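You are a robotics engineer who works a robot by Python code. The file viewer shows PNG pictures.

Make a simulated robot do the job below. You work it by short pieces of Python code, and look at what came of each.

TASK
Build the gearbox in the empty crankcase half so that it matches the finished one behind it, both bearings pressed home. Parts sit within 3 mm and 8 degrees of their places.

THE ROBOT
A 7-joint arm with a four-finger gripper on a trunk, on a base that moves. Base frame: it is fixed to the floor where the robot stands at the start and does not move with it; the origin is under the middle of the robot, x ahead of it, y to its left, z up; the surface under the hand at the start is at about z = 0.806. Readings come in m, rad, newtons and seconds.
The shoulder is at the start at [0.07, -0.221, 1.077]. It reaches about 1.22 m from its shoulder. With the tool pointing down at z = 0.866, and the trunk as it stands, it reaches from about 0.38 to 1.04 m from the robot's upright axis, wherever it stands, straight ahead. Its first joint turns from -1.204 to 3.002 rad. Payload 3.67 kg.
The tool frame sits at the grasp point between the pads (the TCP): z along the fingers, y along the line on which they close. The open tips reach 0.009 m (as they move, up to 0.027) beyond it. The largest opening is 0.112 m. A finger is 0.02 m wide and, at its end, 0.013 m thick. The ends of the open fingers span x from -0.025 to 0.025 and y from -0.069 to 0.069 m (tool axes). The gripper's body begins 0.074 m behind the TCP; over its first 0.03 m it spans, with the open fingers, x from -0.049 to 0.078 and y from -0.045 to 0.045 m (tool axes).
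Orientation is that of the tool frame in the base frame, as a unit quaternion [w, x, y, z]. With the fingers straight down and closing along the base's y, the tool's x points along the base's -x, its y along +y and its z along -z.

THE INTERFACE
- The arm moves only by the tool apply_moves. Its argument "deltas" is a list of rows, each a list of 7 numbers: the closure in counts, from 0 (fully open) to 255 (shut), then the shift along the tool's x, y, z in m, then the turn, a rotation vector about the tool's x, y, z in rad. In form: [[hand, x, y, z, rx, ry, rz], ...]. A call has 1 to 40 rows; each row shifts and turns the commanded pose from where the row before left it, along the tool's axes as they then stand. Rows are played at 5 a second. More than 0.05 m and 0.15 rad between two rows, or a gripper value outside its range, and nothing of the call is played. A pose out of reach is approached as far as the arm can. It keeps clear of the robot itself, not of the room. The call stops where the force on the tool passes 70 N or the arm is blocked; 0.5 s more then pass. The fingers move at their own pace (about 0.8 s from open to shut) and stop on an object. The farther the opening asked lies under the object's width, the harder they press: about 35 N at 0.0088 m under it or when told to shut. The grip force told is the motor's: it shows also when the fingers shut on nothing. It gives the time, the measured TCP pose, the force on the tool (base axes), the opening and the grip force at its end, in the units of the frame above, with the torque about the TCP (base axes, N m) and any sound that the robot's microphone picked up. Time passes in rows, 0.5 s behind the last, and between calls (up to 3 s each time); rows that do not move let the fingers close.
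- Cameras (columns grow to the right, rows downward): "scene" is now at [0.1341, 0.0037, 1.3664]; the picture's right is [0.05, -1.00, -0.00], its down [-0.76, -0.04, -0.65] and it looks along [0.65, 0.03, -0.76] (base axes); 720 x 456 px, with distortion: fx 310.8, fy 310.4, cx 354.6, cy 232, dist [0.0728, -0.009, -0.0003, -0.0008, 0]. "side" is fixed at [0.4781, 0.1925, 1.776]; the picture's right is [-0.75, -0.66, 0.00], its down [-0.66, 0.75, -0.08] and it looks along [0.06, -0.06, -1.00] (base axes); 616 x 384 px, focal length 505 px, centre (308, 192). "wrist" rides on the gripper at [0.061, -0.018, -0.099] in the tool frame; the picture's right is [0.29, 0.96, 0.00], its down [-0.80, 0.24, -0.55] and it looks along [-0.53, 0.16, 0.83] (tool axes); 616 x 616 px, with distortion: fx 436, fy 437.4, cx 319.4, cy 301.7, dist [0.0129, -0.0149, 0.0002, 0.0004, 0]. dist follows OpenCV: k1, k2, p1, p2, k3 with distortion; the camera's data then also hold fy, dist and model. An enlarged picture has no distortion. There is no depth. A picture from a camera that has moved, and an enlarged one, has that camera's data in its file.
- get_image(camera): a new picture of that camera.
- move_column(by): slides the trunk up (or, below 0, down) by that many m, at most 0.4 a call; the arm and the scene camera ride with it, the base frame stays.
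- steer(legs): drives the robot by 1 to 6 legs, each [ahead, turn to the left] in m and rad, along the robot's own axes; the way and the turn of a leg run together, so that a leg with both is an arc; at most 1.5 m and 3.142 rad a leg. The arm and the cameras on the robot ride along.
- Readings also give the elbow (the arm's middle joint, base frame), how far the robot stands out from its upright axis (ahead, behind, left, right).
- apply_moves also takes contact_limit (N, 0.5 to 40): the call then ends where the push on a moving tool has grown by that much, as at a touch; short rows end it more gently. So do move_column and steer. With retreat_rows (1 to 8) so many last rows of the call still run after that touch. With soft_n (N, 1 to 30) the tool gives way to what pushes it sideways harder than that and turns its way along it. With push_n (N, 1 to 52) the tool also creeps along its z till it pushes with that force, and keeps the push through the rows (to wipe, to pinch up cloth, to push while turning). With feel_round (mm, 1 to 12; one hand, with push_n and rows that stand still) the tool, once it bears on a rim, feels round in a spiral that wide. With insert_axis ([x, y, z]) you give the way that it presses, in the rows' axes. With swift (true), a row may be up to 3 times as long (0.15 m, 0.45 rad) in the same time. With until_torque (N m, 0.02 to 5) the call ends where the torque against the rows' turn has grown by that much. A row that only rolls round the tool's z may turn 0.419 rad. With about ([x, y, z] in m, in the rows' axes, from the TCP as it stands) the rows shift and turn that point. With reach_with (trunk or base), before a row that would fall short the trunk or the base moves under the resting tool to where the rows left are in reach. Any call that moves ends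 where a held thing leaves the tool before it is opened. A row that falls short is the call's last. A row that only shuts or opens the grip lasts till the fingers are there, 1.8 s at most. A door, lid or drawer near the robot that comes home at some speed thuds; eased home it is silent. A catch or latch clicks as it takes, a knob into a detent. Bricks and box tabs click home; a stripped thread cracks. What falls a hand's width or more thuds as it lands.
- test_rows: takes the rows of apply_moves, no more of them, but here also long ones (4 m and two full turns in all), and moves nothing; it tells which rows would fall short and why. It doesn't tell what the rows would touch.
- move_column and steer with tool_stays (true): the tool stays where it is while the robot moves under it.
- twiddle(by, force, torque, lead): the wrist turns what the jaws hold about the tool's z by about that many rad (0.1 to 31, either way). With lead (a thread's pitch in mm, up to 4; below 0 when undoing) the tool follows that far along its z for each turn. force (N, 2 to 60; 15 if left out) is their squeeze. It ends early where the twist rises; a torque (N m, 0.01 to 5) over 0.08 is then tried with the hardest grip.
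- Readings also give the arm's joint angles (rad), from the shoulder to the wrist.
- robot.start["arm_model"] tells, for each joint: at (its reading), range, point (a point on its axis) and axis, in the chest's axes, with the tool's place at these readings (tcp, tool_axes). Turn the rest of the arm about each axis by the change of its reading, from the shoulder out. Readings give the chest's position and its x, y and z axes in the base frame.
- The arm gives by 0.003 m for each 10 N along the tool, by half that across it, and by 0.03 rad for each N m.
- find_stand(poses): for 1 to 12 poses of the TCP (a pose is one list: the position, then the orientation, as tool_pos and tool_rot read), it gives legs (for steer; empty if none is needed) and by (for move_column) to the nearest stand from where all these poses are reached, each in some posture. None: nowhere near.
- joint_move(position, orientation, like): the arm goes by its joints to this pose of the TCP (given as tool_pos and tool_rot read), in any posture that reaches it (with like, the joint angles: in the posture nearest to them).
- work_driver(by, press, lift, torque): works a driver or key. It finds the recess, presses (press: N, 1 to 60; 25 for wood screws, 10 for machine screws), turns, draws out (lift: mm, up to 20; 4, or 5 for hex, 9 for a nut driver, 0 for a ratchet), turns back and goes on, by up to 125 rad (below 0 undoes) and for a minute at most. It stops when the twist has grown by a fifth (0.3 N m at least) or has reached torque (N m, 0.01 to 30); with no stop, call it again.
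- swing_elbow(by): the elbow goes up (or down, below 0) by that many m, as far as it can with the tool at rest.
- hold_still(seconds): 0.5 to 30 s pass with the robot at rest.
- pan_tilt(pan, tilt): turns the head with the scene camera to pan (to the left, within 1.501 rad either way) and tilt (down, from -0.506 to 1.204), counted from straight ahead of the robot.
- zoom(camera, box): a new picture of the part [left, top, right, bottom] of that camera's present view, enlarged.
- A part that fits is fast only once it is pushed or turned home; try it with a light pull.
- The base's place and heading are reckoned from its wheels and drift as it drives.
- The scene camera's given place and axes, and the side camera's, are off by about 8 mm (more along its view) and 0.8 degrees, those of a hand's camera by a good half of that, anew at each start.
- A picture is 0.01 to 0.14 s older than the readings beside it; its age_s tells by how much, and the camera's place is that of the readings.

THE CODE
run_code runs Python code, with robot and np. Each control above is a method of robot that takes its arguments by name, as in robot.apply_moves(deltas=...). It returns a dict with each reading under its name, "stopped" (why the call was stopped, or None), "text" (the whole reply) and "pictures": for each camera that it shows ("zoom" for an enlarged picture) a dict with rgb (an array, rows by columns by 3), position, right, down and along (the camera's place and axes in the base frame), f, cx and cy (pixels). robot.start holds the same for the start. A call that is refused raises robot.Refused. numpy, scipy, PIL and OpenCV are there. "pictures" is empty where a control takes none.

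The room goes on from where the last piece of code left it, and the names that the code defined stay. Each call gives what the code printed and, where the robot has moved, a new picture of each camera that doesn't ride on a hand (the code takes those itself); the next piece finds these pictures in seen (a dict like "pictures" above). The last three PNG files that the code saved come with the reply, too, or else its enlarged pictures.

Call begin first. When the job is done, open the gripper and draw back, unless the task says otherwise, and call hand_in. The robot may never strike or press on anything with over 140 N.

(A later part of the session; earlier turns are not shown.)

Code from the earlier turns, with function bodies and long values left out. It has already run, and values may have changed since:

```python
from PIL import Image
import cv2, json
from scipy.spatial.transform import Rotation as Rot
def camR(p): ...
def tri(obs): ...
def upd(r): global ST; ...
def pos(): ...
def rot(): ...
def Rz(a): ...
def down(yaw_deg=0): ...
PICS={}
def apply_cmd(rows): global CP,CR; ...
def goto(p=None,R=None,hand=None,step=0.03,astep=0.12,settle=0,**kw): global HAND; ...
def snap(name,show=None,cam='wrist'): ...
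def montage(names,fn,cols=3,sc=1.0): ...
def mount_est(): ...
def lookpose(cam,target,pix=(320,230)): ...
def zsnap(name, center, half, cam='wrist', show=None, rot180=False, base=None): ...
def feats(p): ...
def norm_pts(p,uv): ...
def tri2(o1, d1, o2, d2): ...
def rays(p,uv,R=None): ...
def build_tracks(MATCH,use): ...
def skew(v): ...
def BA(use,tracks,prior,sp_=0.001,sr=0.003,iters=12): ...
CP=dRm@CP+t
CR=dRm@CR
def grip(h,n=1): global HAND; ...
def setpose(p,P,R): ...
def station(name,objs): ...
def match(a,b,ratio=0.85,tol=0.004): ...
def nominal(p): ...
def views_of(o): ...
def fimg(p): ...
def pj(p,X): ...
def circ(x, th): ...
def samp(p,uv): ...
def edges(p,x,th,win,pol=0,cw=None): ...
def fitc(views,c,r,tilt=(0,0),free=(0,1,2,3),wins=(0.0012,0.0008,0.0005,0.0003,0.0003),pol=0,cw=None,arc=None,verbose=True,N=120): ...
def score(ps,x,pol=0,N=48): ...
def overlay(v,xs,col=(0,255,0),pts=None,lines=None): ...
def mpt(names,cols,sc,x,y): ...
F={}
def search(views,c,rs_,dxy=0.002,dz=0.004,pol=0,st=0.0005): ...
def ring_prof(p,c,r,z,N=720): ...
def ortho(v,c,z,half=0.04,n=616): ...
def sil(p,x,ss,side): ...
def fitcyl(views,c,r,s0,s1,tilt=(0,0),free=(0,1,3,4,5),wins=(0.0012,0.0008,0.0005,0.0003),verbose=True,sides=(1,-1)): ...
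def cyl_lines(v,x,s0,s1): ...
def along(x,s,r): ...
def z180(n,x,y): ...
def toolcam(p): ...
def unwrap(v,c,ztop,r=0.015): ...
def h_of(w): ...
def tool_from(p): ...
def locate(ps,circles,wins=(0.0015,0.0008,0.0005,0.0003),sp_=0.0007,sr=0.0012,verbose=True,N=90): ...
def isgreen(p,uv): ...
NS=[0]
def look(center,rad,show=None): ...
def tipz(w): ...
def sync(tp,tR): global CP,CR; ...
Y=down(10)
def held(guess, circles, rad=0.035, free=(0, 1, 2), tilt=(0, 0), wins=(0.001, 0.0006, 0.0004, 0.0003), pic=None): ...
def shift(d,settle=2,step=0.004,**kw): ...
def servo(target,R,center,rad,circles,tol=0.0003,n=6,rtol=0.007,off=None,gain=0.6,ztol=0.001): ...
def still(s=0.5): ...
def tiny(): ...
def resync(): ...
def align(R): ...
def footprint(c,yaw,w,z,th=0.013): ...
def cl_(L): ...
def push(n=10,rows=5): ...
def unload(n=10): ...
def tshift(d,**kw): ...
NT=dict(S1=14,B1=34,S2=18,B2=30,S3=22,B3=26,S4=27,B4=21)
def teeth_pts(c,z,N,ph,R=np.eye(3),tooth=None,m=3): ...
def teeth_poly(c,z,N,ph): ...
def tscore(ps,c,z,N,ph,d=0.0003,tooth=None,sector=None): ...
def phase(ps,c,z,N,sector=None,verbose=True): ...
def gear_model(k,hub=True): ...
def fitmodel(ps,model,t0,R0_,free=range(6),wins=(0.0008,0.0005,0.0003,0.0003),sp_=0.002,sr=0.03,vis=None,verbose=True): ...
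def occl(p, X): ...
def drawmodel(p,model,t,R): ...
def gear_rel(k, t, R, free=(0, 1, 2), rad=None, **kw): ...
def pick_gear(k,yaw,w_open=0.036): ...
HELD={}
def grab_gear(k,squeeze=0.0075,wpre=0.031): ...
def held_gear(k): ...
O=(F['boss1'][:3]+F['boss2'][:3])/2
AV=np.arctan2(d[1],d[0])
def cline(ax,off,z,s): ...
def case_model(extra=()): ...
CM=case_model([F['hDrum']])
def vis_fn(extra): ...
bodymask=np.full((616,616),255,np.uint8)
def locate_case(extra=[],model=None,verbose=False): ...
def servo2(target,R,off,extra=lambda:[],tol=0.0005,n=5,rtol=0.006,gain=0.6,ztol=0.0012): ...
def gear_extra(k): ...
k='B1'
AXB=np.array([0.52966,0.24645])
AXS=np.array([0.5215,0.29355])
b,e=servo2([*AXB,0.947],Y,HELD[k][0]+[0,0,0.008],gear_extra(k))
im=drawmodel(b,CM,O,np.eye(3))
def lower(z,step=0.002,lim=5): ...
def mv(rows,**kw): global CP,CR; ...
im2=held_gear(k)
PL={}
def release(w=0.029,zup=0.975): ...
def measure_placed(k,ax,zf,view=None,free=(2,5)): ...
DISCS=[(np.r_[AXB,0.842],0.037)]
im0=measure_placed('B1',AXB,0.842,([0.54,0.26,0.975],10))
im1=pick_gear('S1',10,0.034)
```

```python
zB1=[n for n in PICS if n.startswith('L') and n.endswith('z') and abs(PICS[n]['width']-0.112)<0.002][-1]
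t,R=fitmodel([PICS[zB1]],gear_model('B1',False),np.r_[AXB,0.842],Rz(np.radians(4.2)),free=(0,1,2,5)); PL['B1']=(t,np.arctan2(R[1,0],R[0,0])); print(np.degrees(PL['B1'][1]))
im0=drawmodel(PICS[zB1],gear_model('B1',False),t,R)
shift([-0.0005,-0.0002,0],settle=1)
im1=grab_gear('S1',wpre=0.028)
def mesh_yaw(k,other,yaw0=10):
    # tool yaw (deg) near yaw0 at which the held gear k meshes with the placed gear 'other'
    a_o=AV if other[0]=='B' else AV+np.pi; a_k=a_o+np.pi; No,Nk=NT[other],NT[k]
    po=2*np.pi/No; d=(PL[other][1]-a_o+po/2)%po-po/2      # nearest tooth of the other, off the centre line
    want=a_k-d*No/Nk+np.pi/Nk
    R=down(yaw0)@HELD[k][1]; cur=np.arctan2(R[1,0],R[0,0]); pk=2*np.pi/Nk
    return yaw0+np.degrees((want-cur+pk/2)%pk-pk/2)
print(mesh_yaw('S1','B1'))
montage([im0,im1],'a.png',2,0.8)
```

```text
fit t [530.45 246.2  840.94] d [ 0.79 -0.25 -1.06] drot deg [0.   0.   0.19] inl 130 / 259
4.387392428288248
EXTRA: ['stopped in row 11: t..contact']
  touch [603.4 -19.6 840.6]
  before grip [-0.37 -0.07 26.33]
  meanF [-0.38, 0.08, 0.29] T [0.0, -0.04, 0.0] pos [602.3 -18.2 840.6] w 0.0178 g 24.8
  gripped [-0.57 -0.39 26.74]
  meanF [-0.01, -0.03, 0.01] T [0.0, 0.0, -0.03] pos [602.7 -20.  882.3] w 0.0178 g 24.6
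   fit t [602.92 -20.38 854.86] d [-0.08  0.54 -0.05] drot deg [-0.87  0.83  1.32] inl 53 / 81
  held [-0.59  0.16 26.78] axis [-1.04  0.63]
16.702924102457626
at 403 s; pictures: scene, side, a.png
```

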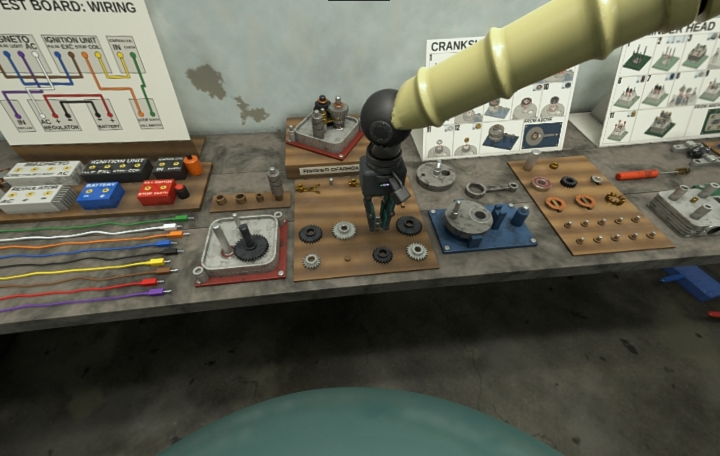

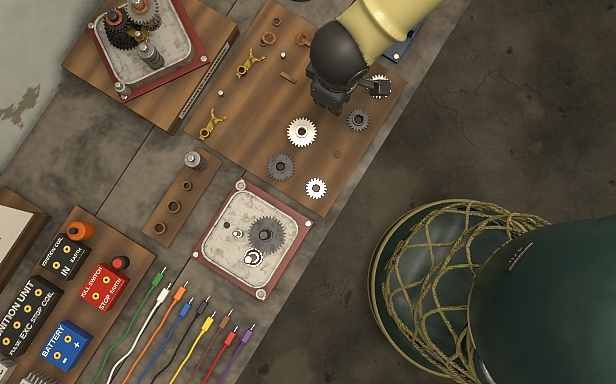

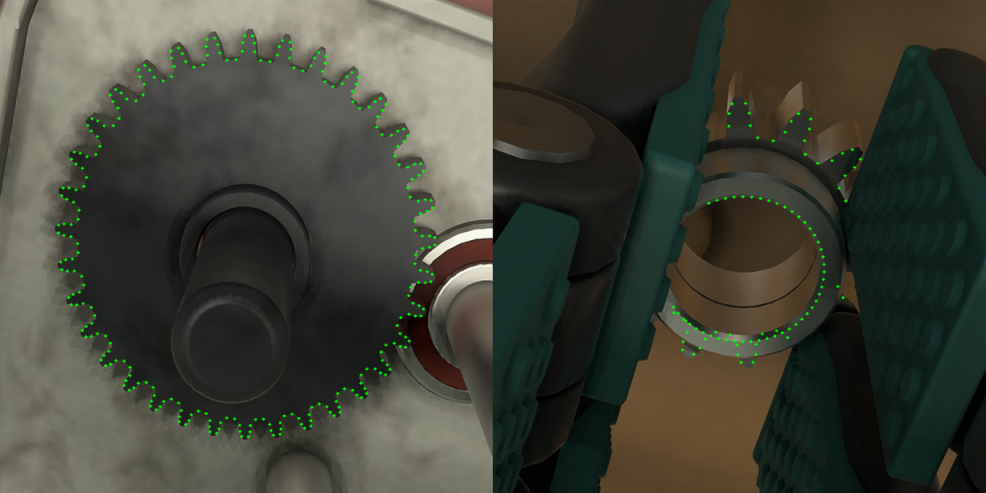

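```python
def build_CM(gears=(),circles=()):
    M,T_=case_model([F['hDrum']]+list(circles)); M=[M];T_=[T_]
    for g,ax,zf in gears:
        m,t=gear_model(g,False); R=Rz(PL[g][1]); M.append((m@R.T+np.r_[ax,zf]-O)[::2+(len(m)>200)]); T_.append((t@R.T)[::2+(len(m)>200)])
    return np.vstack(M),np.vstack(T_)
def fitmodel_n(*a,**k):
    return fitmodel(*a,**k)
def model_score(ps,model,t,R,vis):
    M,Tn=model; s=0;n_=0
    for p in ps:
        X=M@R.T+t; uv=pj(p,X); tt=pj(p,X+Tn@R.T*1e-4)-uv; tt/=np.linalg.norm(tt,axis=1)[:,None]; n=np.c_[tt[:,1],-tt[:,0]]
        ok=(uv.min(1)>3)&(uv.max(1)<612)&~occl(p,X)&vis(p,X); g=np.linalg.norm(samp(p,uv+n)-samp(p,uv-n),axis=1); s+=(np.sqrt(g)*ok).sum(); n_+=ok.sum()
    return s/max(n_,1)
def locate_case(extra=[],model=None,verbose=False):
    model=CM if model is None else model
    NS[0]+=1; n='L%d'%NS[0]; b=snap(n); setpose(b,*nominal(b))
    zs_=[zsnap(n+'z%d'%i,c_,150) for i,c_ in enumerate(((160,150),(456,150),(308,400)))]
    for z in zs_: setpose(z,*nominal(z))
    vis=vis_fn(extra); res=[]
    for d in([0,0,0],[.0007,0,0],[-.0007,0,0],[0,.0007,0],[0,-.0007,0]):
        t,R=fitmodel(zs_,model,O+d,np.eye(3),wins=(0.001,0.0006,0.0004),sp_=0.0007,sr=0.0012,vis=vis,verbose=False)
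        res.append((model_score(zs_,model,t,R,vis)-0.02*np.sum(((t-O)/0.0007)**2),t,R))
    s,t,R=max(res,key=lambda a:a[0])
    if verbose: print('   loc',[(round(a[0],2),list(np.round((a[1]-O)*1000,1))) for a in res].__repr__().replace('np.float64','').replace('(','').replace(')',''))
    P_=R.T@(b['position']-t)+O; Rc=R.T@camR(b)
    for z in zs_+[b]: setpose(z,P_,Rc)
    for i in range(3): del PICS[n+'z%d'%i]
    tp,tR=tool_from(b); return tp,tR,b
k='S1'; HELD[k]=(np.array([-0.0006,0.00016,0.0268]),HELD[k][1])
CM=build_CM([('B1',AXB,0.842)],[F['bS'],F['bSi'],F['hS']])
yw=mesh_yaw('S1','B1'); Yk=down(yw)
resync(); goto([CP[0],CP[1],0.985],Yk); goto([*AXS,0.985],Yk,step=0.02); goto([*AXS,0.958],step=0.008,settle=2)
b,e=servo2([*AXS,0.957],Yk,HELD[k][0]+[0,0,0.008],gear_extra(k))
im=drawmodel(b,CM,O,np.eye(3)); Image.fromarray(im).save('a.png')
```

```text
loc [6.34, [-0.1, 0.5, 0.7], 6.34, [-0.1, 0.5, 0.7], 6.34, [-0.1, 0.5, 0.7], 6.34, [-0.1, 0.5, 0.7], 6.34, [-0.1, 0.5, 0.8]]
  servo err mm [-0.33  1.13 -1.26] mrad [-2.6 -0.6  2.1] | vs reading [ 0.  -0.7 -1. ]
  servo err mm [-0.45 -0.04  0.15] mrad [-2.  -0.6  2.2] | vs reading [ 0.2 -0.6 -0.2]
at 410 s; pictures: scene, side, a.png
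```

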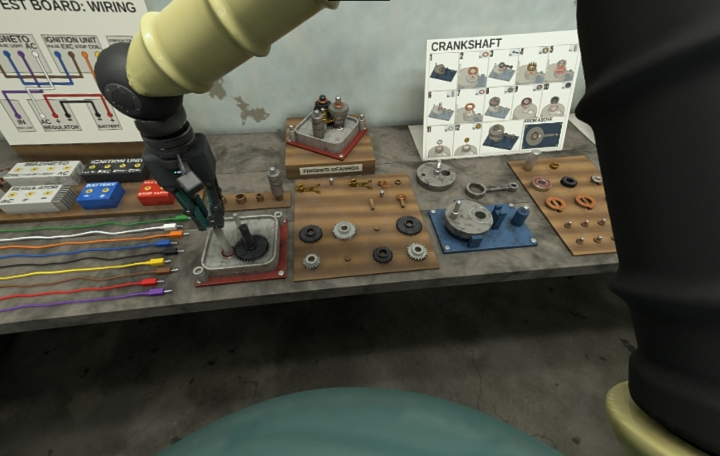

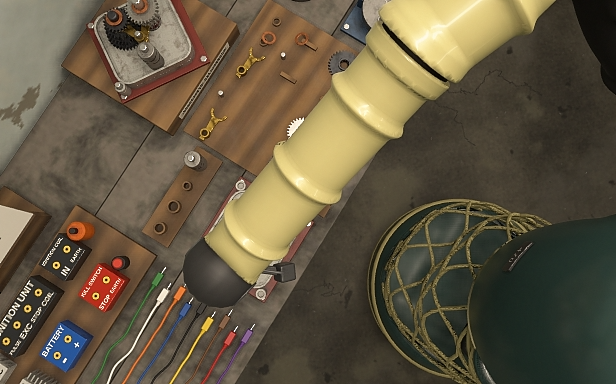

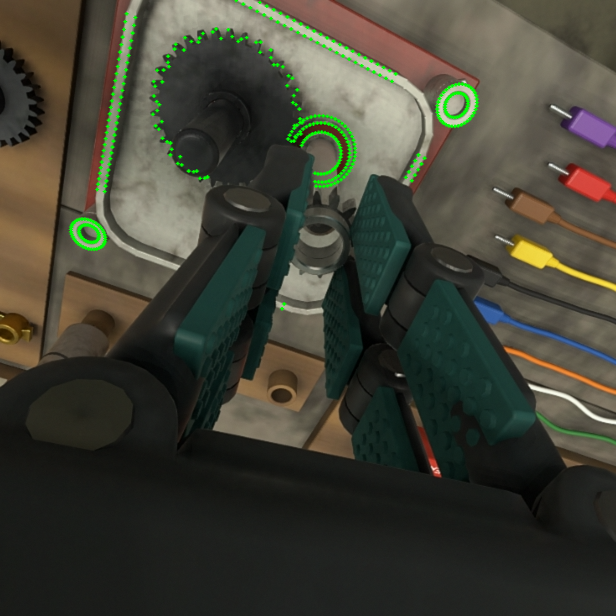

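```python
def seat(k,ztop,zface,mesh=True):
    hz=HELD[k][0][2]; zc=ztop+hz+0.008; zf=zface+hz
    plan=[(zc-0.012,0.001)]
    if zc-0.012>zf+0.012: plan.append((zf+0.011,0.002))
    plan.append((zf-0.003,0.0008))
    for z_,st in plan:
        if lower(z_,st,5 if z_>zf else 4): break
    still(); print('  face z by reading %.1f, wanted %.1f'%((pos()[2]-hz)*1000,zface*1000))
    return abs(pos()[2]-hz-zface)<0.0015
shift([-0.0002,0,0],settle=0)
ok=seat('S1',0.9165,0.842)
zsnap('tmp2',[*AXS,0.845],30,cam='scene',show='b.png');
```

```text
lower-> [522.2 294.5 940.1] F [0.0, 0.3, 0.0] T [0.0, -0.01, -0.01] 
  lower-> [521.3 295.6 879.3] F [0.4, -0.1, -0.3] T [0.01, 0.0, 0.02] 
EXTRA: ['stopped in row 17: t..contact']
  lower-> [520.7 294.8 867.7] F [-0.7, -1.7, 0.6] T [-0.03, 0.01, 0.0] STOP
  meanF [-0.53, 0.39, 0.91] T [0.01, -0.01, -0.01] pos [520.7 294.8 867.7] w 0.0178 g 24.1
  face z by reading 840.9, wanted 842.0
at 425 s; pictures: scene, side, b.png
```

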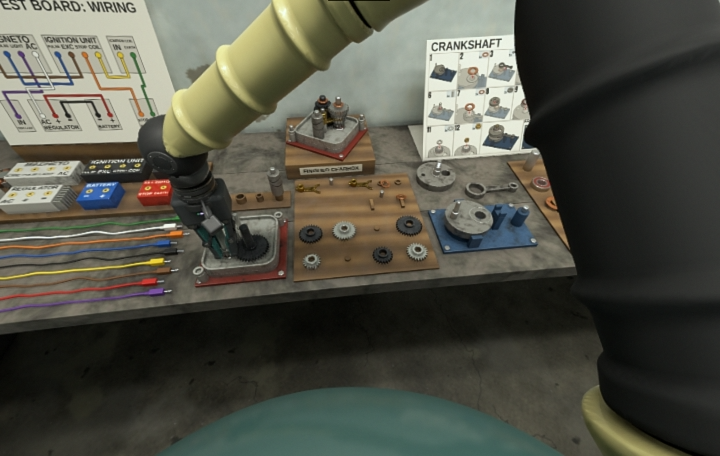

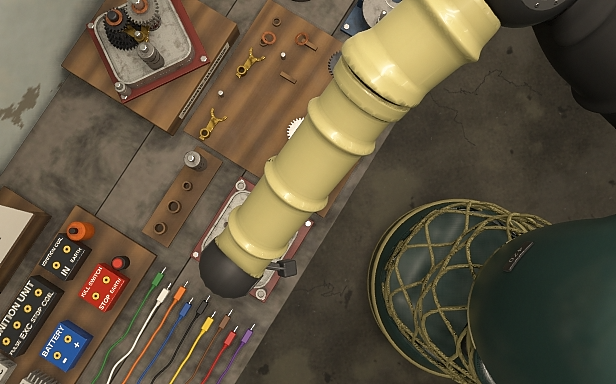

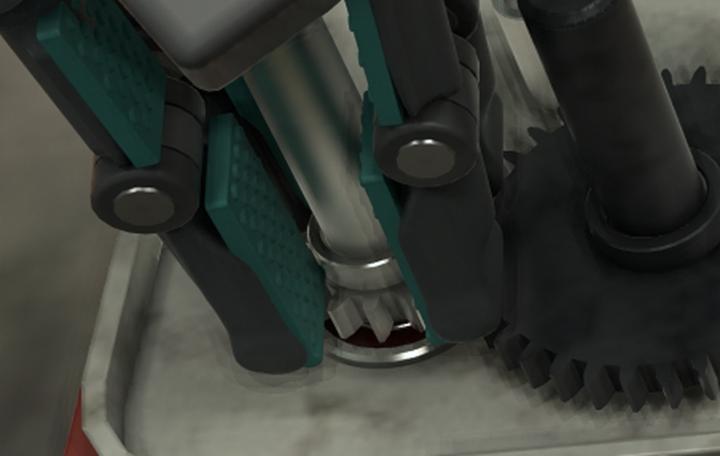

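```python
release(0.026,0.98)
grip(0,1); goto([0.55,0.275,0.975],Y,settle=2); tp,tR,b=locate_case(); sync(tp,tR)
z,_=look([0.526,0.268,0.842],0.055); im0=z['rgb']
goto([0.60,0.08,0.975],Y); k='B2'; im1=pick_gear(k,10); im2=grab_gear(k)
montage([im0,im1,im2],'a.png',3,0.75)
```

```text
err [ 1.22  0.84 -2.91] [3.7 2.5 2.4]
  err [ 0.78  0.23 -0.34] [4.  1.4 2.6]
  err [-0.05 -0.41 -0.16] [3.7 2.6 2.5]
EXTRA: ['stopped in row 8: th..contact']
  touch [640.2 -98.1 841.9]
  before grip [ 0.55  0.01 27.43]
  meanF [-0.4, 0.75, 0.59] T [0.02, 0.0, -0.02] pos [638.  -98.2 840.8] w 0.0215 g 27.8
  gripped [-0.55  0.15 27.44]
  meanF [0.59, 0.29, -1.52] T [-0.01, -0.02, 0.03] pos [639.9 -98.5 883.5] w 0.0215 g 27.5
   fit t [639.16 -98.49 855.68] d [ 0.03  0.02 -0.  ] drot deg [-0.24  0.49  0.05] inl 64 / 111
  held [-0.58  0.16 27.45] axis [-0.54  0.14]
at 451 s; pictures: scene, side, a.png
```

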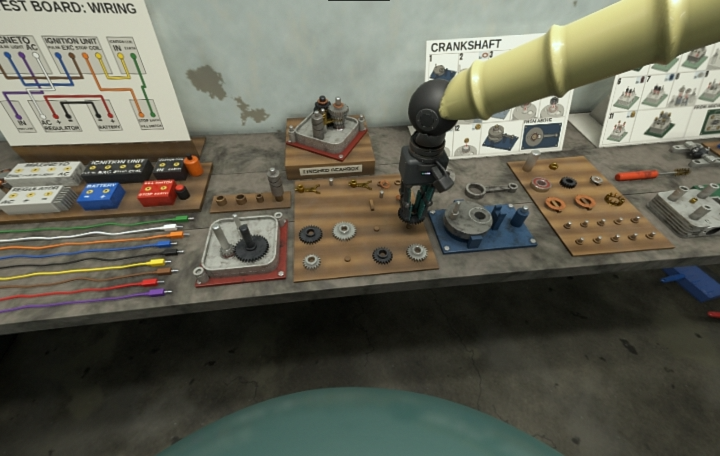

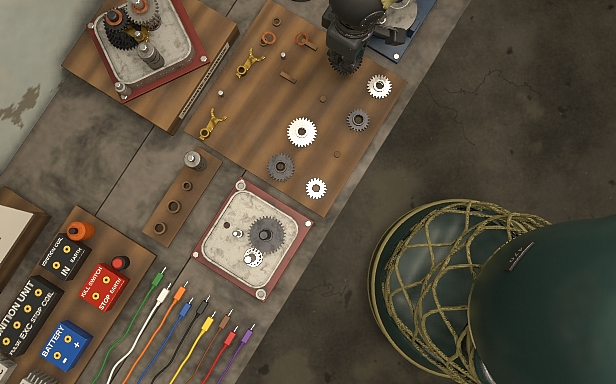

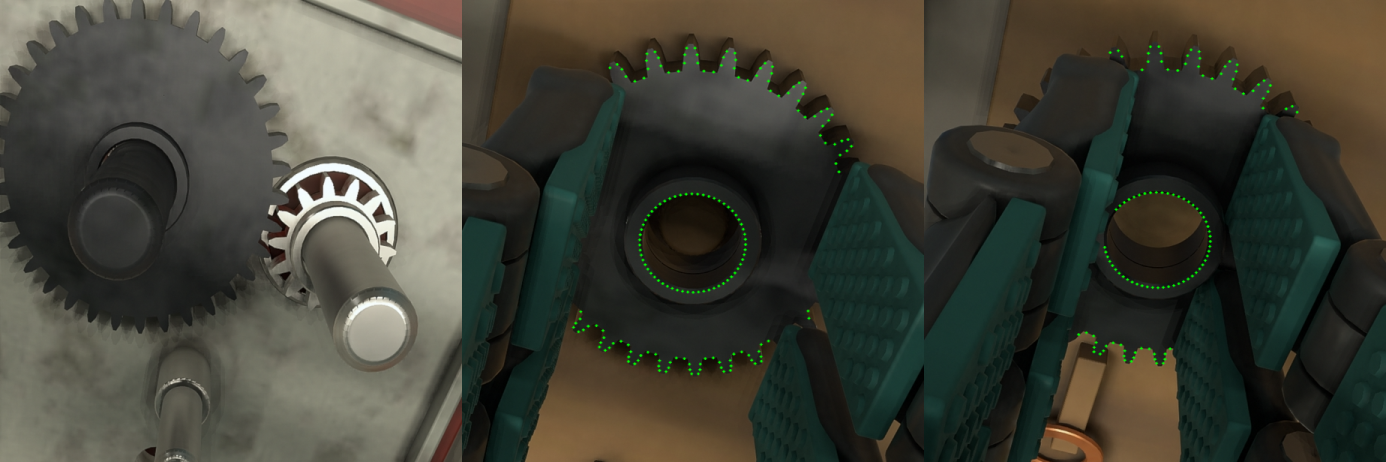

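```python
def to_shaft(k,ax,ztop,yw):
    Yk=down(yw); zc=ztop+HELD[k][0][2]+0.008
    resync(); goto([CP[0],CP[1],0.985],Yk); goto([*ax,0.985],Yk,step=0.02); goto([*ax,zc+0.006],step=0.008,settle=2)
    b,e=servo2([*ax,zc+0.005],Yk,HELD[k][0]+[0,0,0.008],gear_extra(k))
    if np.linalg.norm(e[:2])>0.0004: shift([e[0]*0.5,e[1]*0.5,0],settle=0)
    return drawmodel(b,CM,O,np.eye(3)),e
im0,e=to_shaft(k,AXB,0.9065,10)
assert np.linalg.norm(e[:2])<0.001
ok=seat(k,0.9065,0.857); print(ok)
Image.fromarray(im0).resize((450,450)).save('a.png')
zsnap('tmp2',[*AXB,0.855],35,cam='scene',show='b.png');
```

```text
loc [6.54, [0.5, -0.1, 0.1], 6.54, [0.5, -0.1, 0.1], 6.54, [0.5, -0.1, 0.1], 6.54, [0.5, -0.1, 0.1], 6.54, [0.5, -0.1, 0.1]]
  servo err mm [ 1.09 -1.53  0.22] mrad [ 1.1 -1.1  3.3] | vs reading [-0.7 -0.  -0.4]
  servo err mm [-0.37  0.48  0.84] mrad [ 0.3 -1.2  3.4] | vs reading [-0.4  0.2  0.2]
  servo err mm [-0.53 -0.5   0.26] mrad [ 0.5 -0.2  4. ] | vs reading [0.5 0.7 0.8]
  servo err mm [ 0.23 -0.36  0.02] mrad [ 0.2 -0.9  3.5] | vs reading [-0.9  0.1 -0.3]
  lower-> [528.4 246.7 930. ] F [0.8, 0.0, -1.1] T [-0.03, 0.0, -0.01] 
  lower-> [528.7 245.7 894.7] F [0.5, 1.8, -1.5] T [0.0, 0.02, -0.01] 
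EXTRA: ['stopped in row 18: t..contact']
  lower-> [529.9 247.  884. ] F [-0.1, 0.7, -1.9] T [0.01, 0.0, -0.02] STOP
  meanF [-1.09, 0.3, -1.87] T [0.0, -0.01, -0.02] pos [530. 247. 884.] w 0.0215 g 27.6
  face z by reading 856.6, wanted 857.0
True
at 473 s; pictures: scene, side, a.png, b.png
```

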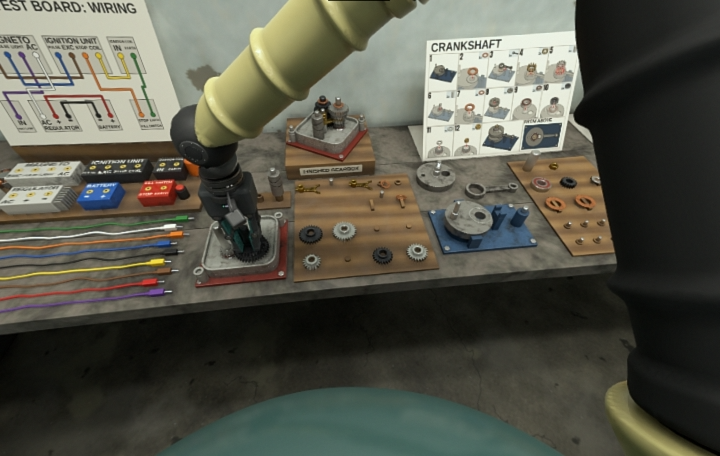

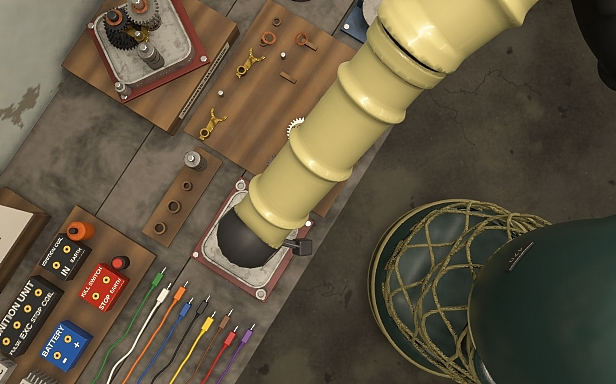

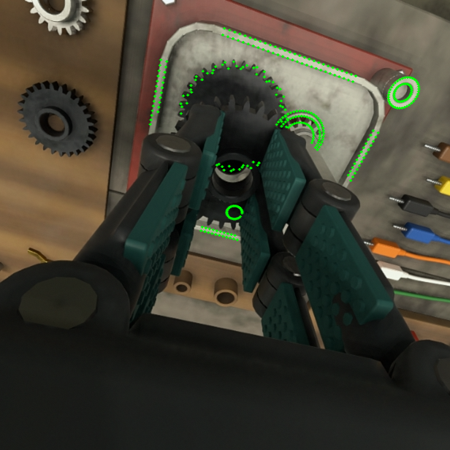

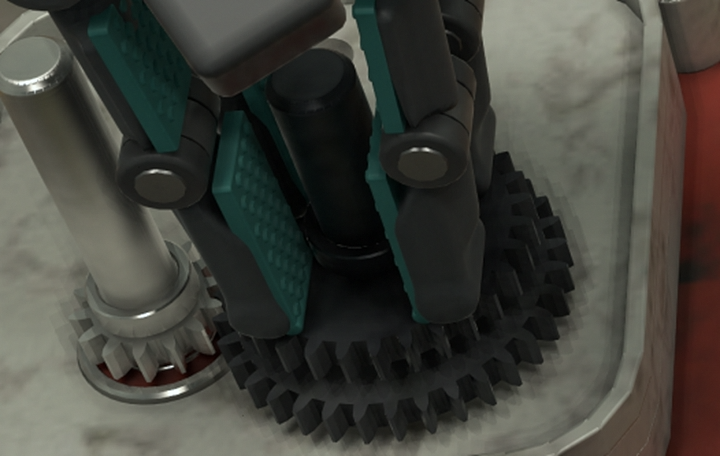

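```python
def finish_gear(k,ax,zf,w=0.029):
    R=rot()@HELD[k][1]; ph=np.arctan2(R[1,0],R[0,0]); print('  predicted phase %.2f'%(np.degrees(ph)%(360/NT[k])))
    release(w,0.98); DISCS.append((np.r_[ax,zf],NT[k]/1000+0.003)); DISCS.append((np.r_[ax,zf-0.008],NT[k]/1000+0.003))
    grip(0,1); goto([ax[0]+0.01,ax[1],0.975],Y,settle=2); tp,tR,b=locate_case(); sync(tp,tR)
    z,_=look([ax[0],ax[1],zf],NT[k]/1000+0.012); setpose(z,b['position'],camR(b))
    t,R=fitmodel([z],gear_model(k,False),np.r_[ax,zf],Rz(ph),free=(0,1,5)); PL[k]=(t,np.arctan2(R[1,0],R[0,0])); print('  measured phase %.2f'%(np.degrees(PL[k][1])%(360/NT[k])))
    return drawmodel(z,gear_model(k,False),t,R)
im0=finish_gear('B2',AXB,0.8568)
k='S2'; goto([0.53,0.18,0.975],Y); im1=pick_gear(k,10); im2=grab_gear(k); print(mesh_yaw('S2','B2'))
montage([im0,im1,im2],'a.png',3,0.75)
```

```text
predicted phase 3.78
   fit t [529.72 245.92 856.8 ] d [ 0.06 -0.53  0.  ] drot deg [0.   0.   0.02] inl 98 / 229
  measured phase 3.80
  err [-1.35  0.54 -1.88] [ 1.9  2.7 -5.1]
  err [-0.58  0.43 -0.64] [ 2.   2.7 -5.8]
  err [-0.53 -0.26 -0.89] [ 2.5  2.2 -5.5]
  err [ 0.27 -0.12  0.48] [ 2.  2. -6.]
EXTRA: ['stopped in row 9: th..contact']
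  touch [519.5 119.  841.2]
  before grip [-0.78  0.63 26.94]
  meanF [-0.2, 0.34, 0.58] T [-0.03, 0.0, 0.02] pos [519.7 118.6 841.6] w 0.0217 g 27.1
  gripped [-0.75  0.24 27.4 ]
  meanF [-0.11, 0.06, -0.42] T [-0.01, 0.0, 0.0] pos [519.8 121.1 883.5] w 0.0217 g 26.6
   fit t [520.09 120.14 855.36] d [-0.   -0.04 -0.03] drot deg [0.45 0.01 0.08] inl 76 / 114
  held [-0.74  0.19 27.43] axis [-0.02 -0.53]
2.0596794036001205
at 497 s; pictures: scene, side, a.png
```

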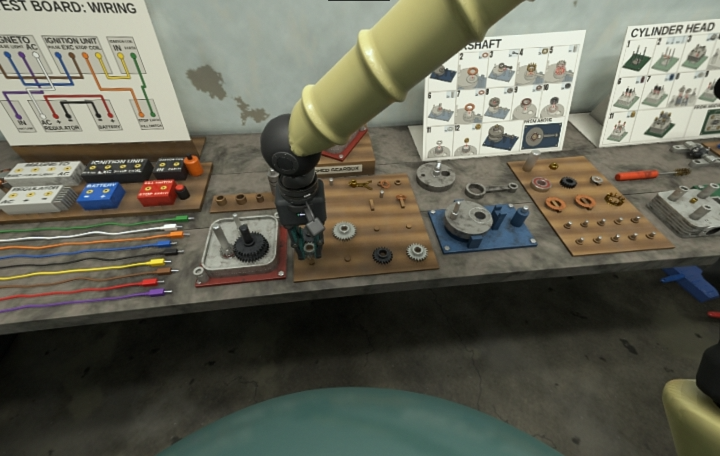

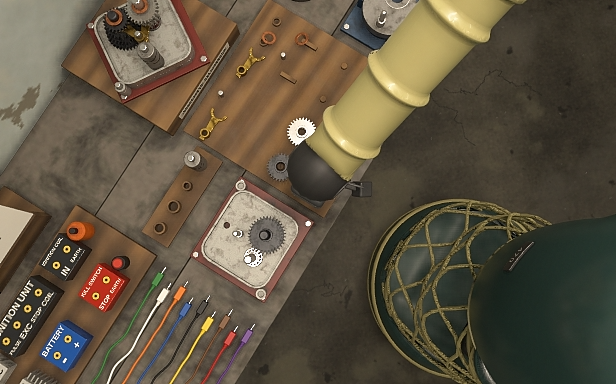

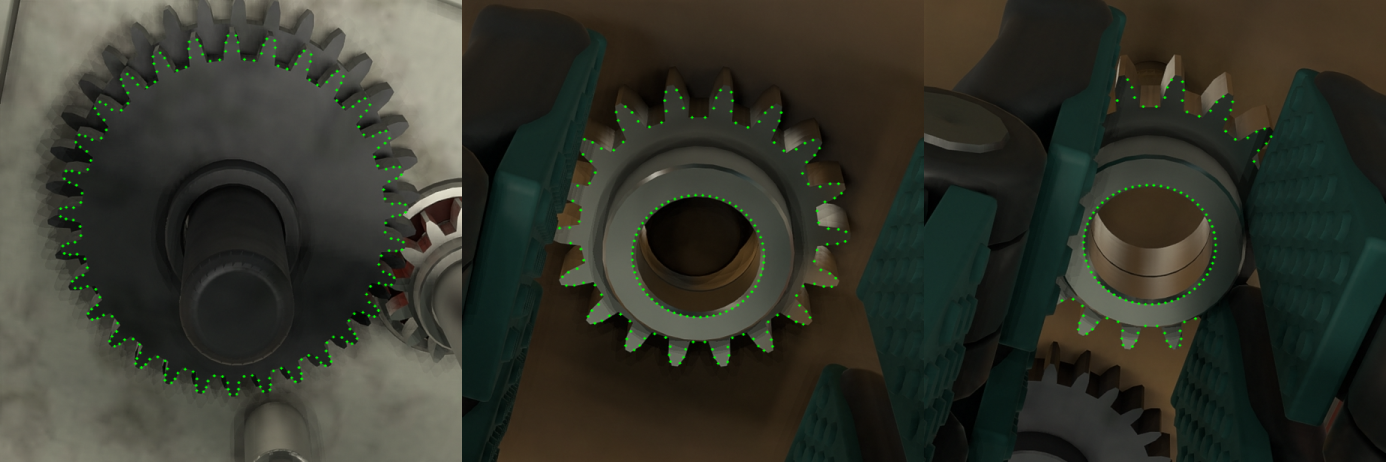

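```python
CM=build_CM([('B2',AXB,0.8568)],[F['bS'],F['hS']])
im0,e=to_shaft(k,AXS,0.9165,mesh_yaw('S2','B2'))
assert np.linalg.norm(e[:2])<0.001
ok=seat(k,0.9165,0.8568); print(ok)
zsnap('tmp2',[*AXS,0.855],35,cam='scene',show='b.png');
```

```text
loc [6.57, [0.3, 0.3, 0.9], 6.57, [0.4, 0.3, 0.9], 6.57, [0.3, 0.3, 0.9], 6.57, [0.4, 0.3, 0.9], 6.57, [0.3, 0.3, 0.9]]
  servo err mm [-1.41  2.79 -0.82] mrad [-1.9  7.3 -4.4] | vs reading [-1.  -0.5 -1.1]
  servo err mm [-0.34 -0.1  -0.64] mrad [-2.5 -1.7  4. ] | vs reading [-0. -1. -1.]
  lower-> [520.7 294.6 939. ] F [0.3, 0.9, -0.5] T [0.02, 0.01, -0.01] 
  lower-> [521.5 294.6 895.9] F [0.7, 0.5, -0.2] T [0.02, -0.03, 0.01] 
EXTRA: ['stopped in row 18: t..contact']
  lower-> [521.1 294.1 884.3] F [-1.0, 0.5, 0.4] T [0.0, 0.01, -0.01] STOP
  meanF [-0.06, 0.59, 0.73] T [-0.01, 0.02, -0.06] pos [521.1 294.1 884.3] w 0.0217 g 27.0
  face z by reading 856.9, wanted 856.8
True
at 516 s; pictures: scene, side, b.png
```

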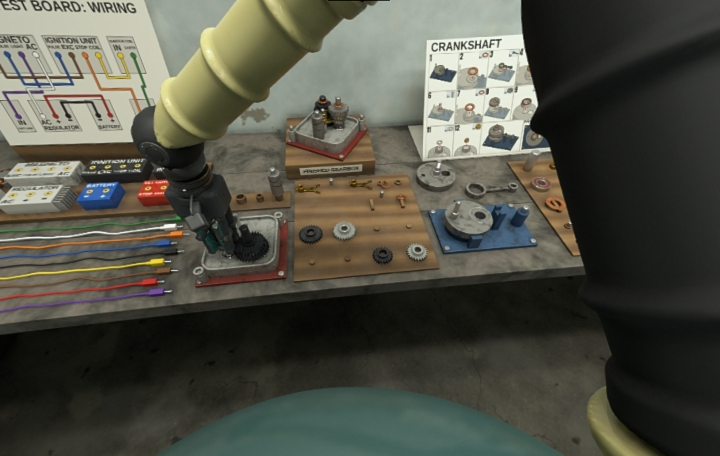

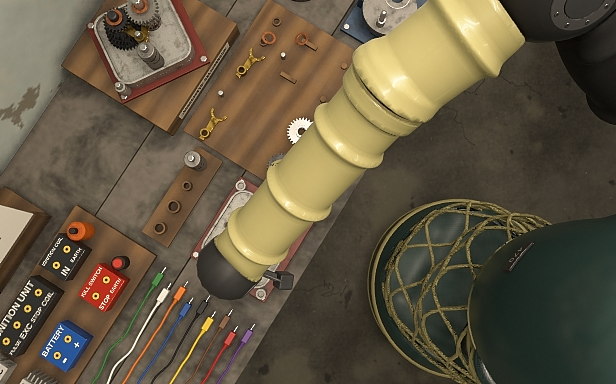

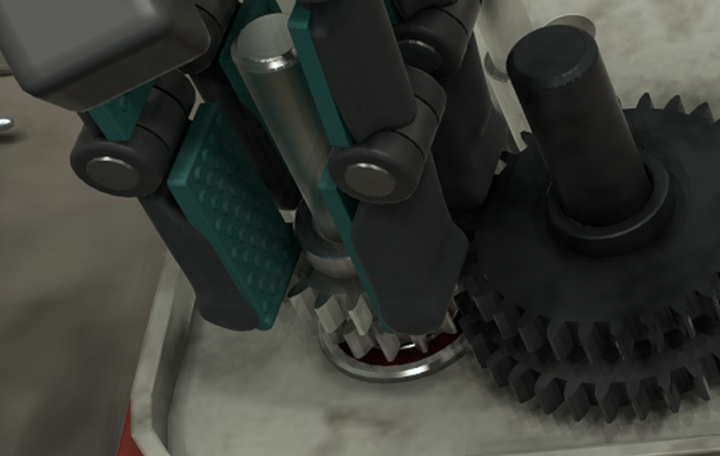

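```python
im0=finish_gear('S2',AXS,0.8568)
nm2=['a2_fork1','a5_fork1','a3_fork2','a4_fork2','a5_fork2']
def T3(*q): return tri([mpt(nm2,4,.7,*a) for a in q])
pts=dict(tipA_in=T3((925,103),(1400,348),(118,447)),tipA_out=T3((932,78),(1377,341),(94,449)),tipB_in=T3((891,207),(1512,376),(257,445)),tipB_out=T3((887,229),(1531,380),(282,445)),
 mid_in=T3((972,176),(1481,305),(197,517)),tail1=tri([mpt(nm2,4,.7,1222,218),mpt(nm2,4,.7,1554,43)]),tail2=tri([mpt(nm2,4,.7,1204,259),mpt(nm2,4,.7,1608,59)]))
a=np.radians(-86.1)
for n,x in pts.items(): print(n,np.round(Rz(-a)@(x-np.r_[F['fork2'][:2],0.8057])*1000,2))
print('pedestal',tri([(PICS['a3'],302,339),(PICS['a4'],1138-616,250)]), tri([(PICS['a3'],294,379),(PICS['c8'],1412-1232,423)]),tri([(PICS['t1'],196,329),(PICS['c8'],1427-1232,381),(PICS['a3'],302,339)]),tri([(PICS['t1'],184,360),(PICS['c8'],1412-1232,423)]),tri([(PICS['t1'],433,383),(PICS['c8'],1703-1232,448)]))
montage([im0,overlay('a4',[],lines=footprint(F['fork2'],93.9,0.024,0.85,0.02)),overlay('c10',[],lines=footprint(F['fork2'],93.9,0.024,0.85,0.02)+footprint(F['fork1'],99.8,0.024,0.85,0.02))],'a.png',3,0.75)
```

```text
predicted phase 9.45
   fit t [521.39 294.1  856.8 ] d [-0.11  0.55  0.  ] drot deg [0.   0.   0.01] inl 56 / 121
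  measured phase 9.46
tipA_in [50.43 -2.12 -2.45]
tipA_out [50.61 -4.56 -1.77]
tipB_in [51.14 -1.48 15.46]
tipB_out [51.43 -2.9  22.33]
mid_in [36.81  0.07  4.66]
tail1 [-13.06  -5.32  10.18]
tail2 [-13.08   5.3   10.09]
pedestal [ 0.8438 -0.0176  0.8166] [ 0.8424 -0.0147  0.8429] [ 0.8429 -0.0119  0.7964] [ 0.8435 -0.012   0.8443] [0.7911 0.2206 0.8536]
at 524 s; pictures: scene, side, a.png
```

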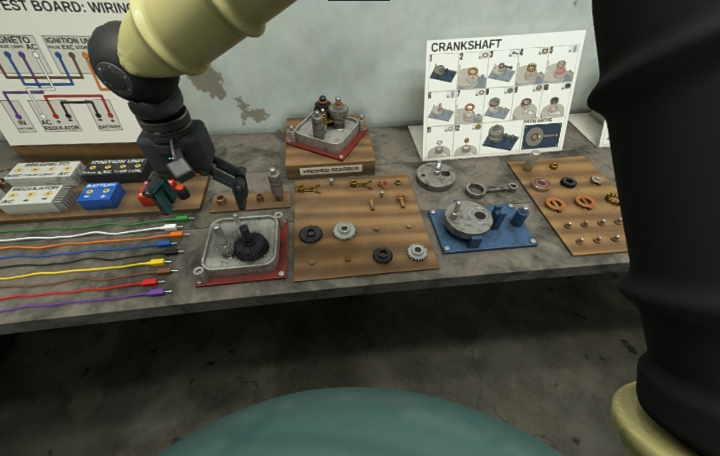

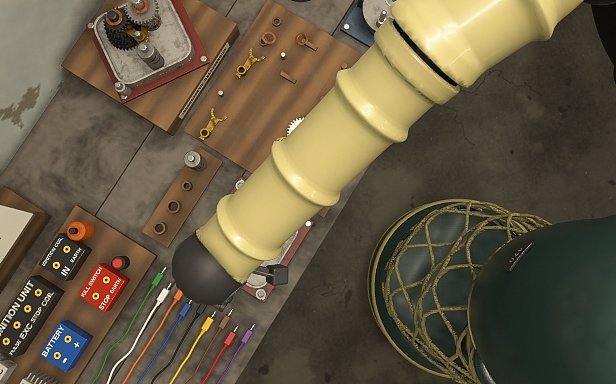

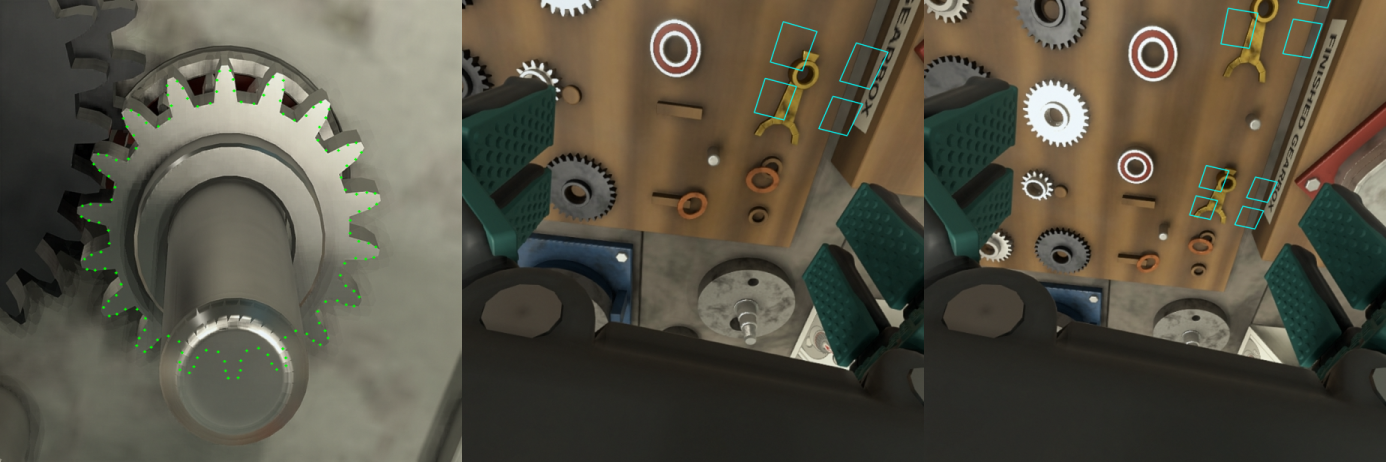

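```python
def fork_model():
    P_=[];T_=[]
    def seg(a,b,n):
        a,b=np.array(a,float),np.array(b,float)
        for s in np.linspace(0.15,0.85,n): P_.append((a+(b-a)*s)/1000); T_.append((b-a)/np.linalg.norm(b-a))
    ang=np.radians(180+np.array([-87,-58,-29,0,29,58,87])); zt=4.5
    for r_ in(13.2,17.9):
        v=[[50+r_*np.cos(a),r_*np.sin(a),zt] for a in ang]
        for i in range(6):
            if r_>15 and i in(2,3): continue
            seg(v[i],v[i+1],5)
    for a in(ang[0],ang[-1]): seg([50+13.2*np.cos(a),13.2*np.sin(a),zt],[50+17.9*np.cos(a),17.9*np.sin(a),zt],4)
    for s in(1,-1): seg([9,s*5.3,zt],[33.5,s*7.6,zt],12)
    for r_ in(8.55,6.1):
        for a in np.linspace(0,2*np.pi,36,endpoint=False): P_.append(np.array([r_*np.cos(a),r_*np.sin(a),15.0])/1000); T_.append([-np.sin(a),np.cos(a),0])
    return np.array(P_),np.array(T_)
FM=fork_model(); FP={}
FP['fork2']=fitmodel([PICS[v] for v in views_of('fork2')],FM,np.r_[F['fork2'][:2],0.8057],Rz(np.radians(-86.1)),free=(0,1,2,5))
FP['fork1']=fitmodel([PICS[v] for v in views_of('fork1')],FM,np.r_[F['fork1'][:2],0.8057],Rz(np.radians(-80.2)),free=(0,1,5))
def yaw_of(R): return np.degrees(np.arctan2(R[1,0],R[0,0]))
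def part_rel(model,t,R,center,rad,**kw):
    z,b=look(t+R@np.array(center),rad); tp,tR=tool_from(z); t2,R2=fitmodel([z],model,t,R,**kw); return t2,R2,tp,tR,z
def hover_part(model,t,R,center,rad,Yk,zh,off,wopen,zsafe=0.97,n=4):
    goto([CP[0],CP[1],max(CP[2],zsafe)]); goto([t[0],t[1],zsafe],Yk,hand=h_of(wopen)); goto([t[0],t[1],zh+0.001],Yk,step=0.012,settle=2,contact_limit=6)
    for i in range(n):
        t2,R2,tp,tR,z=part_rel(model,t,R,center,rad,free=(0,1,2),wins=(0.0012,0.0008,0.0005,0.0003),sp_=0.0008,verbose=False); tp=tp-(t2-t); sync(tp,tR)
        e=t-(tp+tR@off); e[2]=zh-tp[2]; er=Rot.from_matrix(Yk@tR.T).as_rotvec(); print('  err',np.round(e*1000,2),np.round(er*1000,1))
        rok=np.linalg.norm(er[:2])<0.006
        if (np.linalg.norm(e[:2])<0.0005 and rok) or i==n-1: break
        d=e*(0.65 if np.linalg.norm(e[:2])<0.0015 else 0.85); d[2]=min(d[2],0)
        goto(tp+d,tR if rok else Rot.from_rotvec(er*0.65).as_matrix()@tR,settle=2)
    return drawmodel(z,model,t2,R2)
k='fork2'; t,R=FP[k]; print(yaw_of(R)); Yk=down(yaw_of(R)+180)
goto([0.6,0.2,0.98],Y); goto([0.70,0.08,0.98],down(50))
im=hover_part(FM,t,R,[0.02,0,0.005],0.045,Yk,0.856,np.array([-0.0006,0.00016,0.02]),0.03)
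montage([drawmodel(PICS['a4_fork2'],FM,*FP['fork2']),drawmodel(PICS['a2_fork1'],FM,*FP['fork1']),im],'a.png',3,0.75)
```

```text
fit t [780.63  42.59 805.42] d [ 0.15  0.06 -0.28] drot deg [ 0.    0.   -0.49] inl 238 / 552
   fit t [750.65 180.95 805.7 ] d [-0.18 -0.24  0.  ] drot deg [ 0.    0.   -1.11] inl 162 / 399
-86.58757082342153
  err [-1.54 -2.14 -1.69] [-3.9  5.  -5.7]
  err [ 0.22  0.2  -0.3 ] [-3.3 -4.7  5.7]
at 535 s; pictures: scene, side, a.png
```

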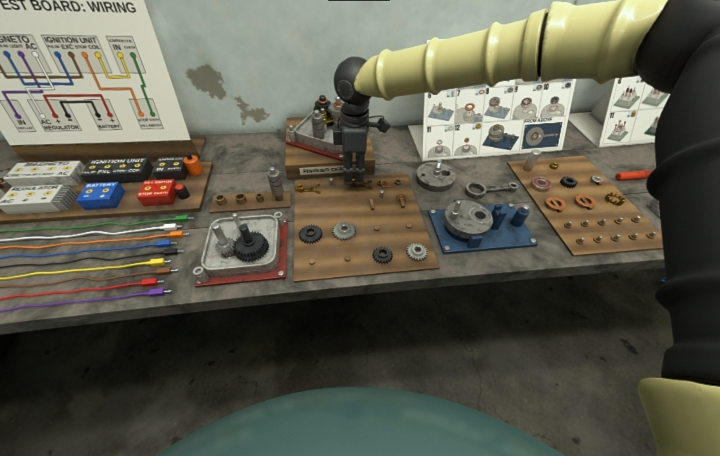

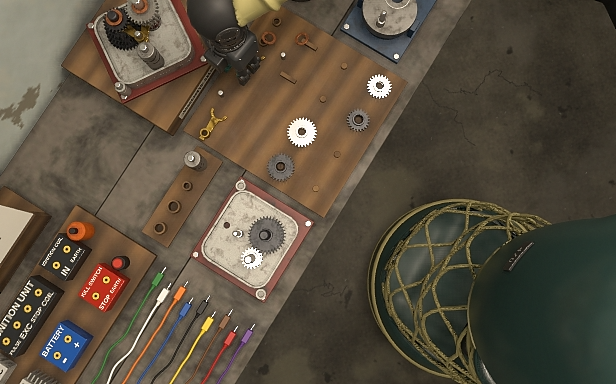

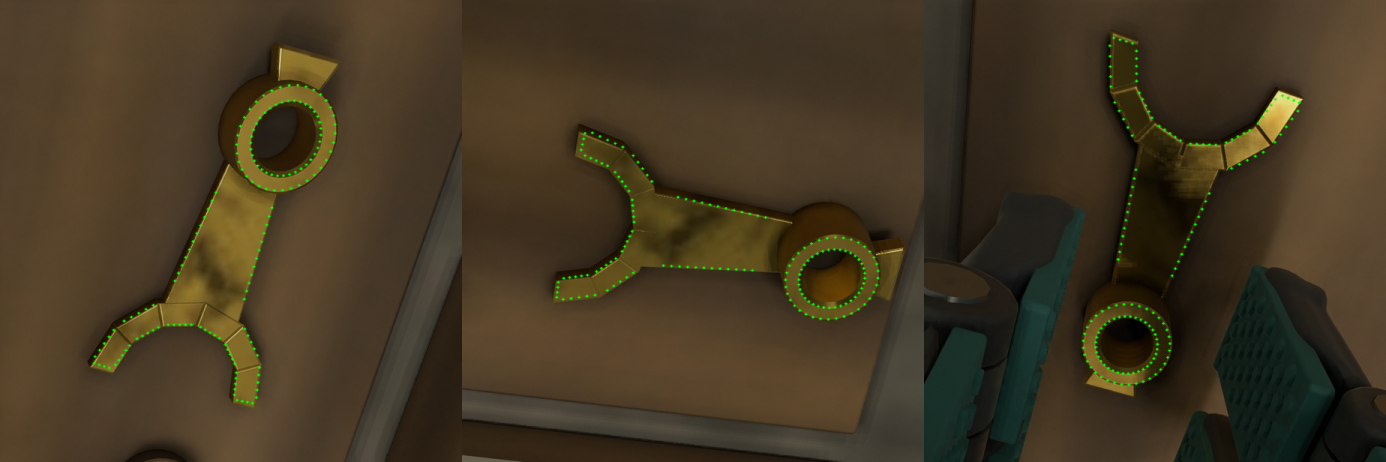

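```python
def grab_fork(k):
    t,R=FP[k]; grip(h_of(0.025),1)
    r=goto([CP[0],CP[1],0.8392],step=0.002,contact_limit=2.5); print(np.round(pos()*1000,1),r['stopped'])
    t2,R2,tp,tR,z=part_rel(FM,t,R,[0.02,0,0.005],0.045,free=(0,1,2,5),wins=(0.0012,0.0008,0.0005,0.0003),sp_=0.0008); print('  before grip',np.round(tR.T@(t2-tp)*1000,2))
    grip(h_of(0.018),1); grip(h_of(0.008),3); still()
    t2,R2,tp,tR,z=part_rel(FM,t2,R2,[0.02,0,0.005],0.045,free=(0,1,2,5),wins=(0.0012,0.0008,0.0005,0.0003),sp_=0.0008); HELD[k]=(tR.T@(t2-tp),tR.T@R2)
    shift([0,0,0.012],step=0.003,settle=0); shift([0,0,0.03],step=0.01,settle=1); still()
    return held_fork(k)
def held_fork(k):
    ht,hR=HELD[k]; z,b=look(pos()+rot()@(ht+hR@[0.02,0,0.005]),0.042); tp,tR=tool_from(z)
    t2,R2=fitmodel([z],FM,tp+tR@ht,tR@hR,sp_=0.0005,sr=0.015); HELD[k]=(tR.T@(t2-tp),tR.T@R2); ht,hR=HELD[k]
    print('  held',np.round(ht*1000,2),'axis',np.round(np.degrees(hR[:2,2]),2),'prong centre',np.round((ht+hR@[0.05,0,0])*1000,2))
    return drawmodel(z,FM,t2,R2)
im=grab_fork(k); Image.fromarray(im).save('a.png')
```

```text
[781.   43.9 839.8] None
   fit t [780.78  42.5  806.22] d [ 0.15 -0.09  0.8 ] drot deg [0.   0.   0.36] inl 66 / 149
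  before grip [-0.24  0.11 33.64]
  meanF [0.03, 0.08, 0.19] T [0.02, 0.01, -0.03] pos [782.9  43.5 840. ] w 0.0144 g 21.4
   fit t [781.79  43.17 806.27] d [1.01 0.66 0.05] drot deg [ 0.    0.   -0.33] inl 56 / 117
  meanF [0.07, -0.51, -0.57] T [-0.01, 0.0, -0.01] pos [780.4  41.3 881.5] w 0.0144 g 21.2
   fit t [780.94  41.1  848.04] d [-0.03  0.04  0.05] drot deg [ 0.24 -0.03 -0.02] inl 72 / 117
  held [-0.44  0.15 33.75] axis [0.53 0.37] prong centre [49.55 -0.05 34.21]
at 543 s; pictures: scene, side, a.png
```

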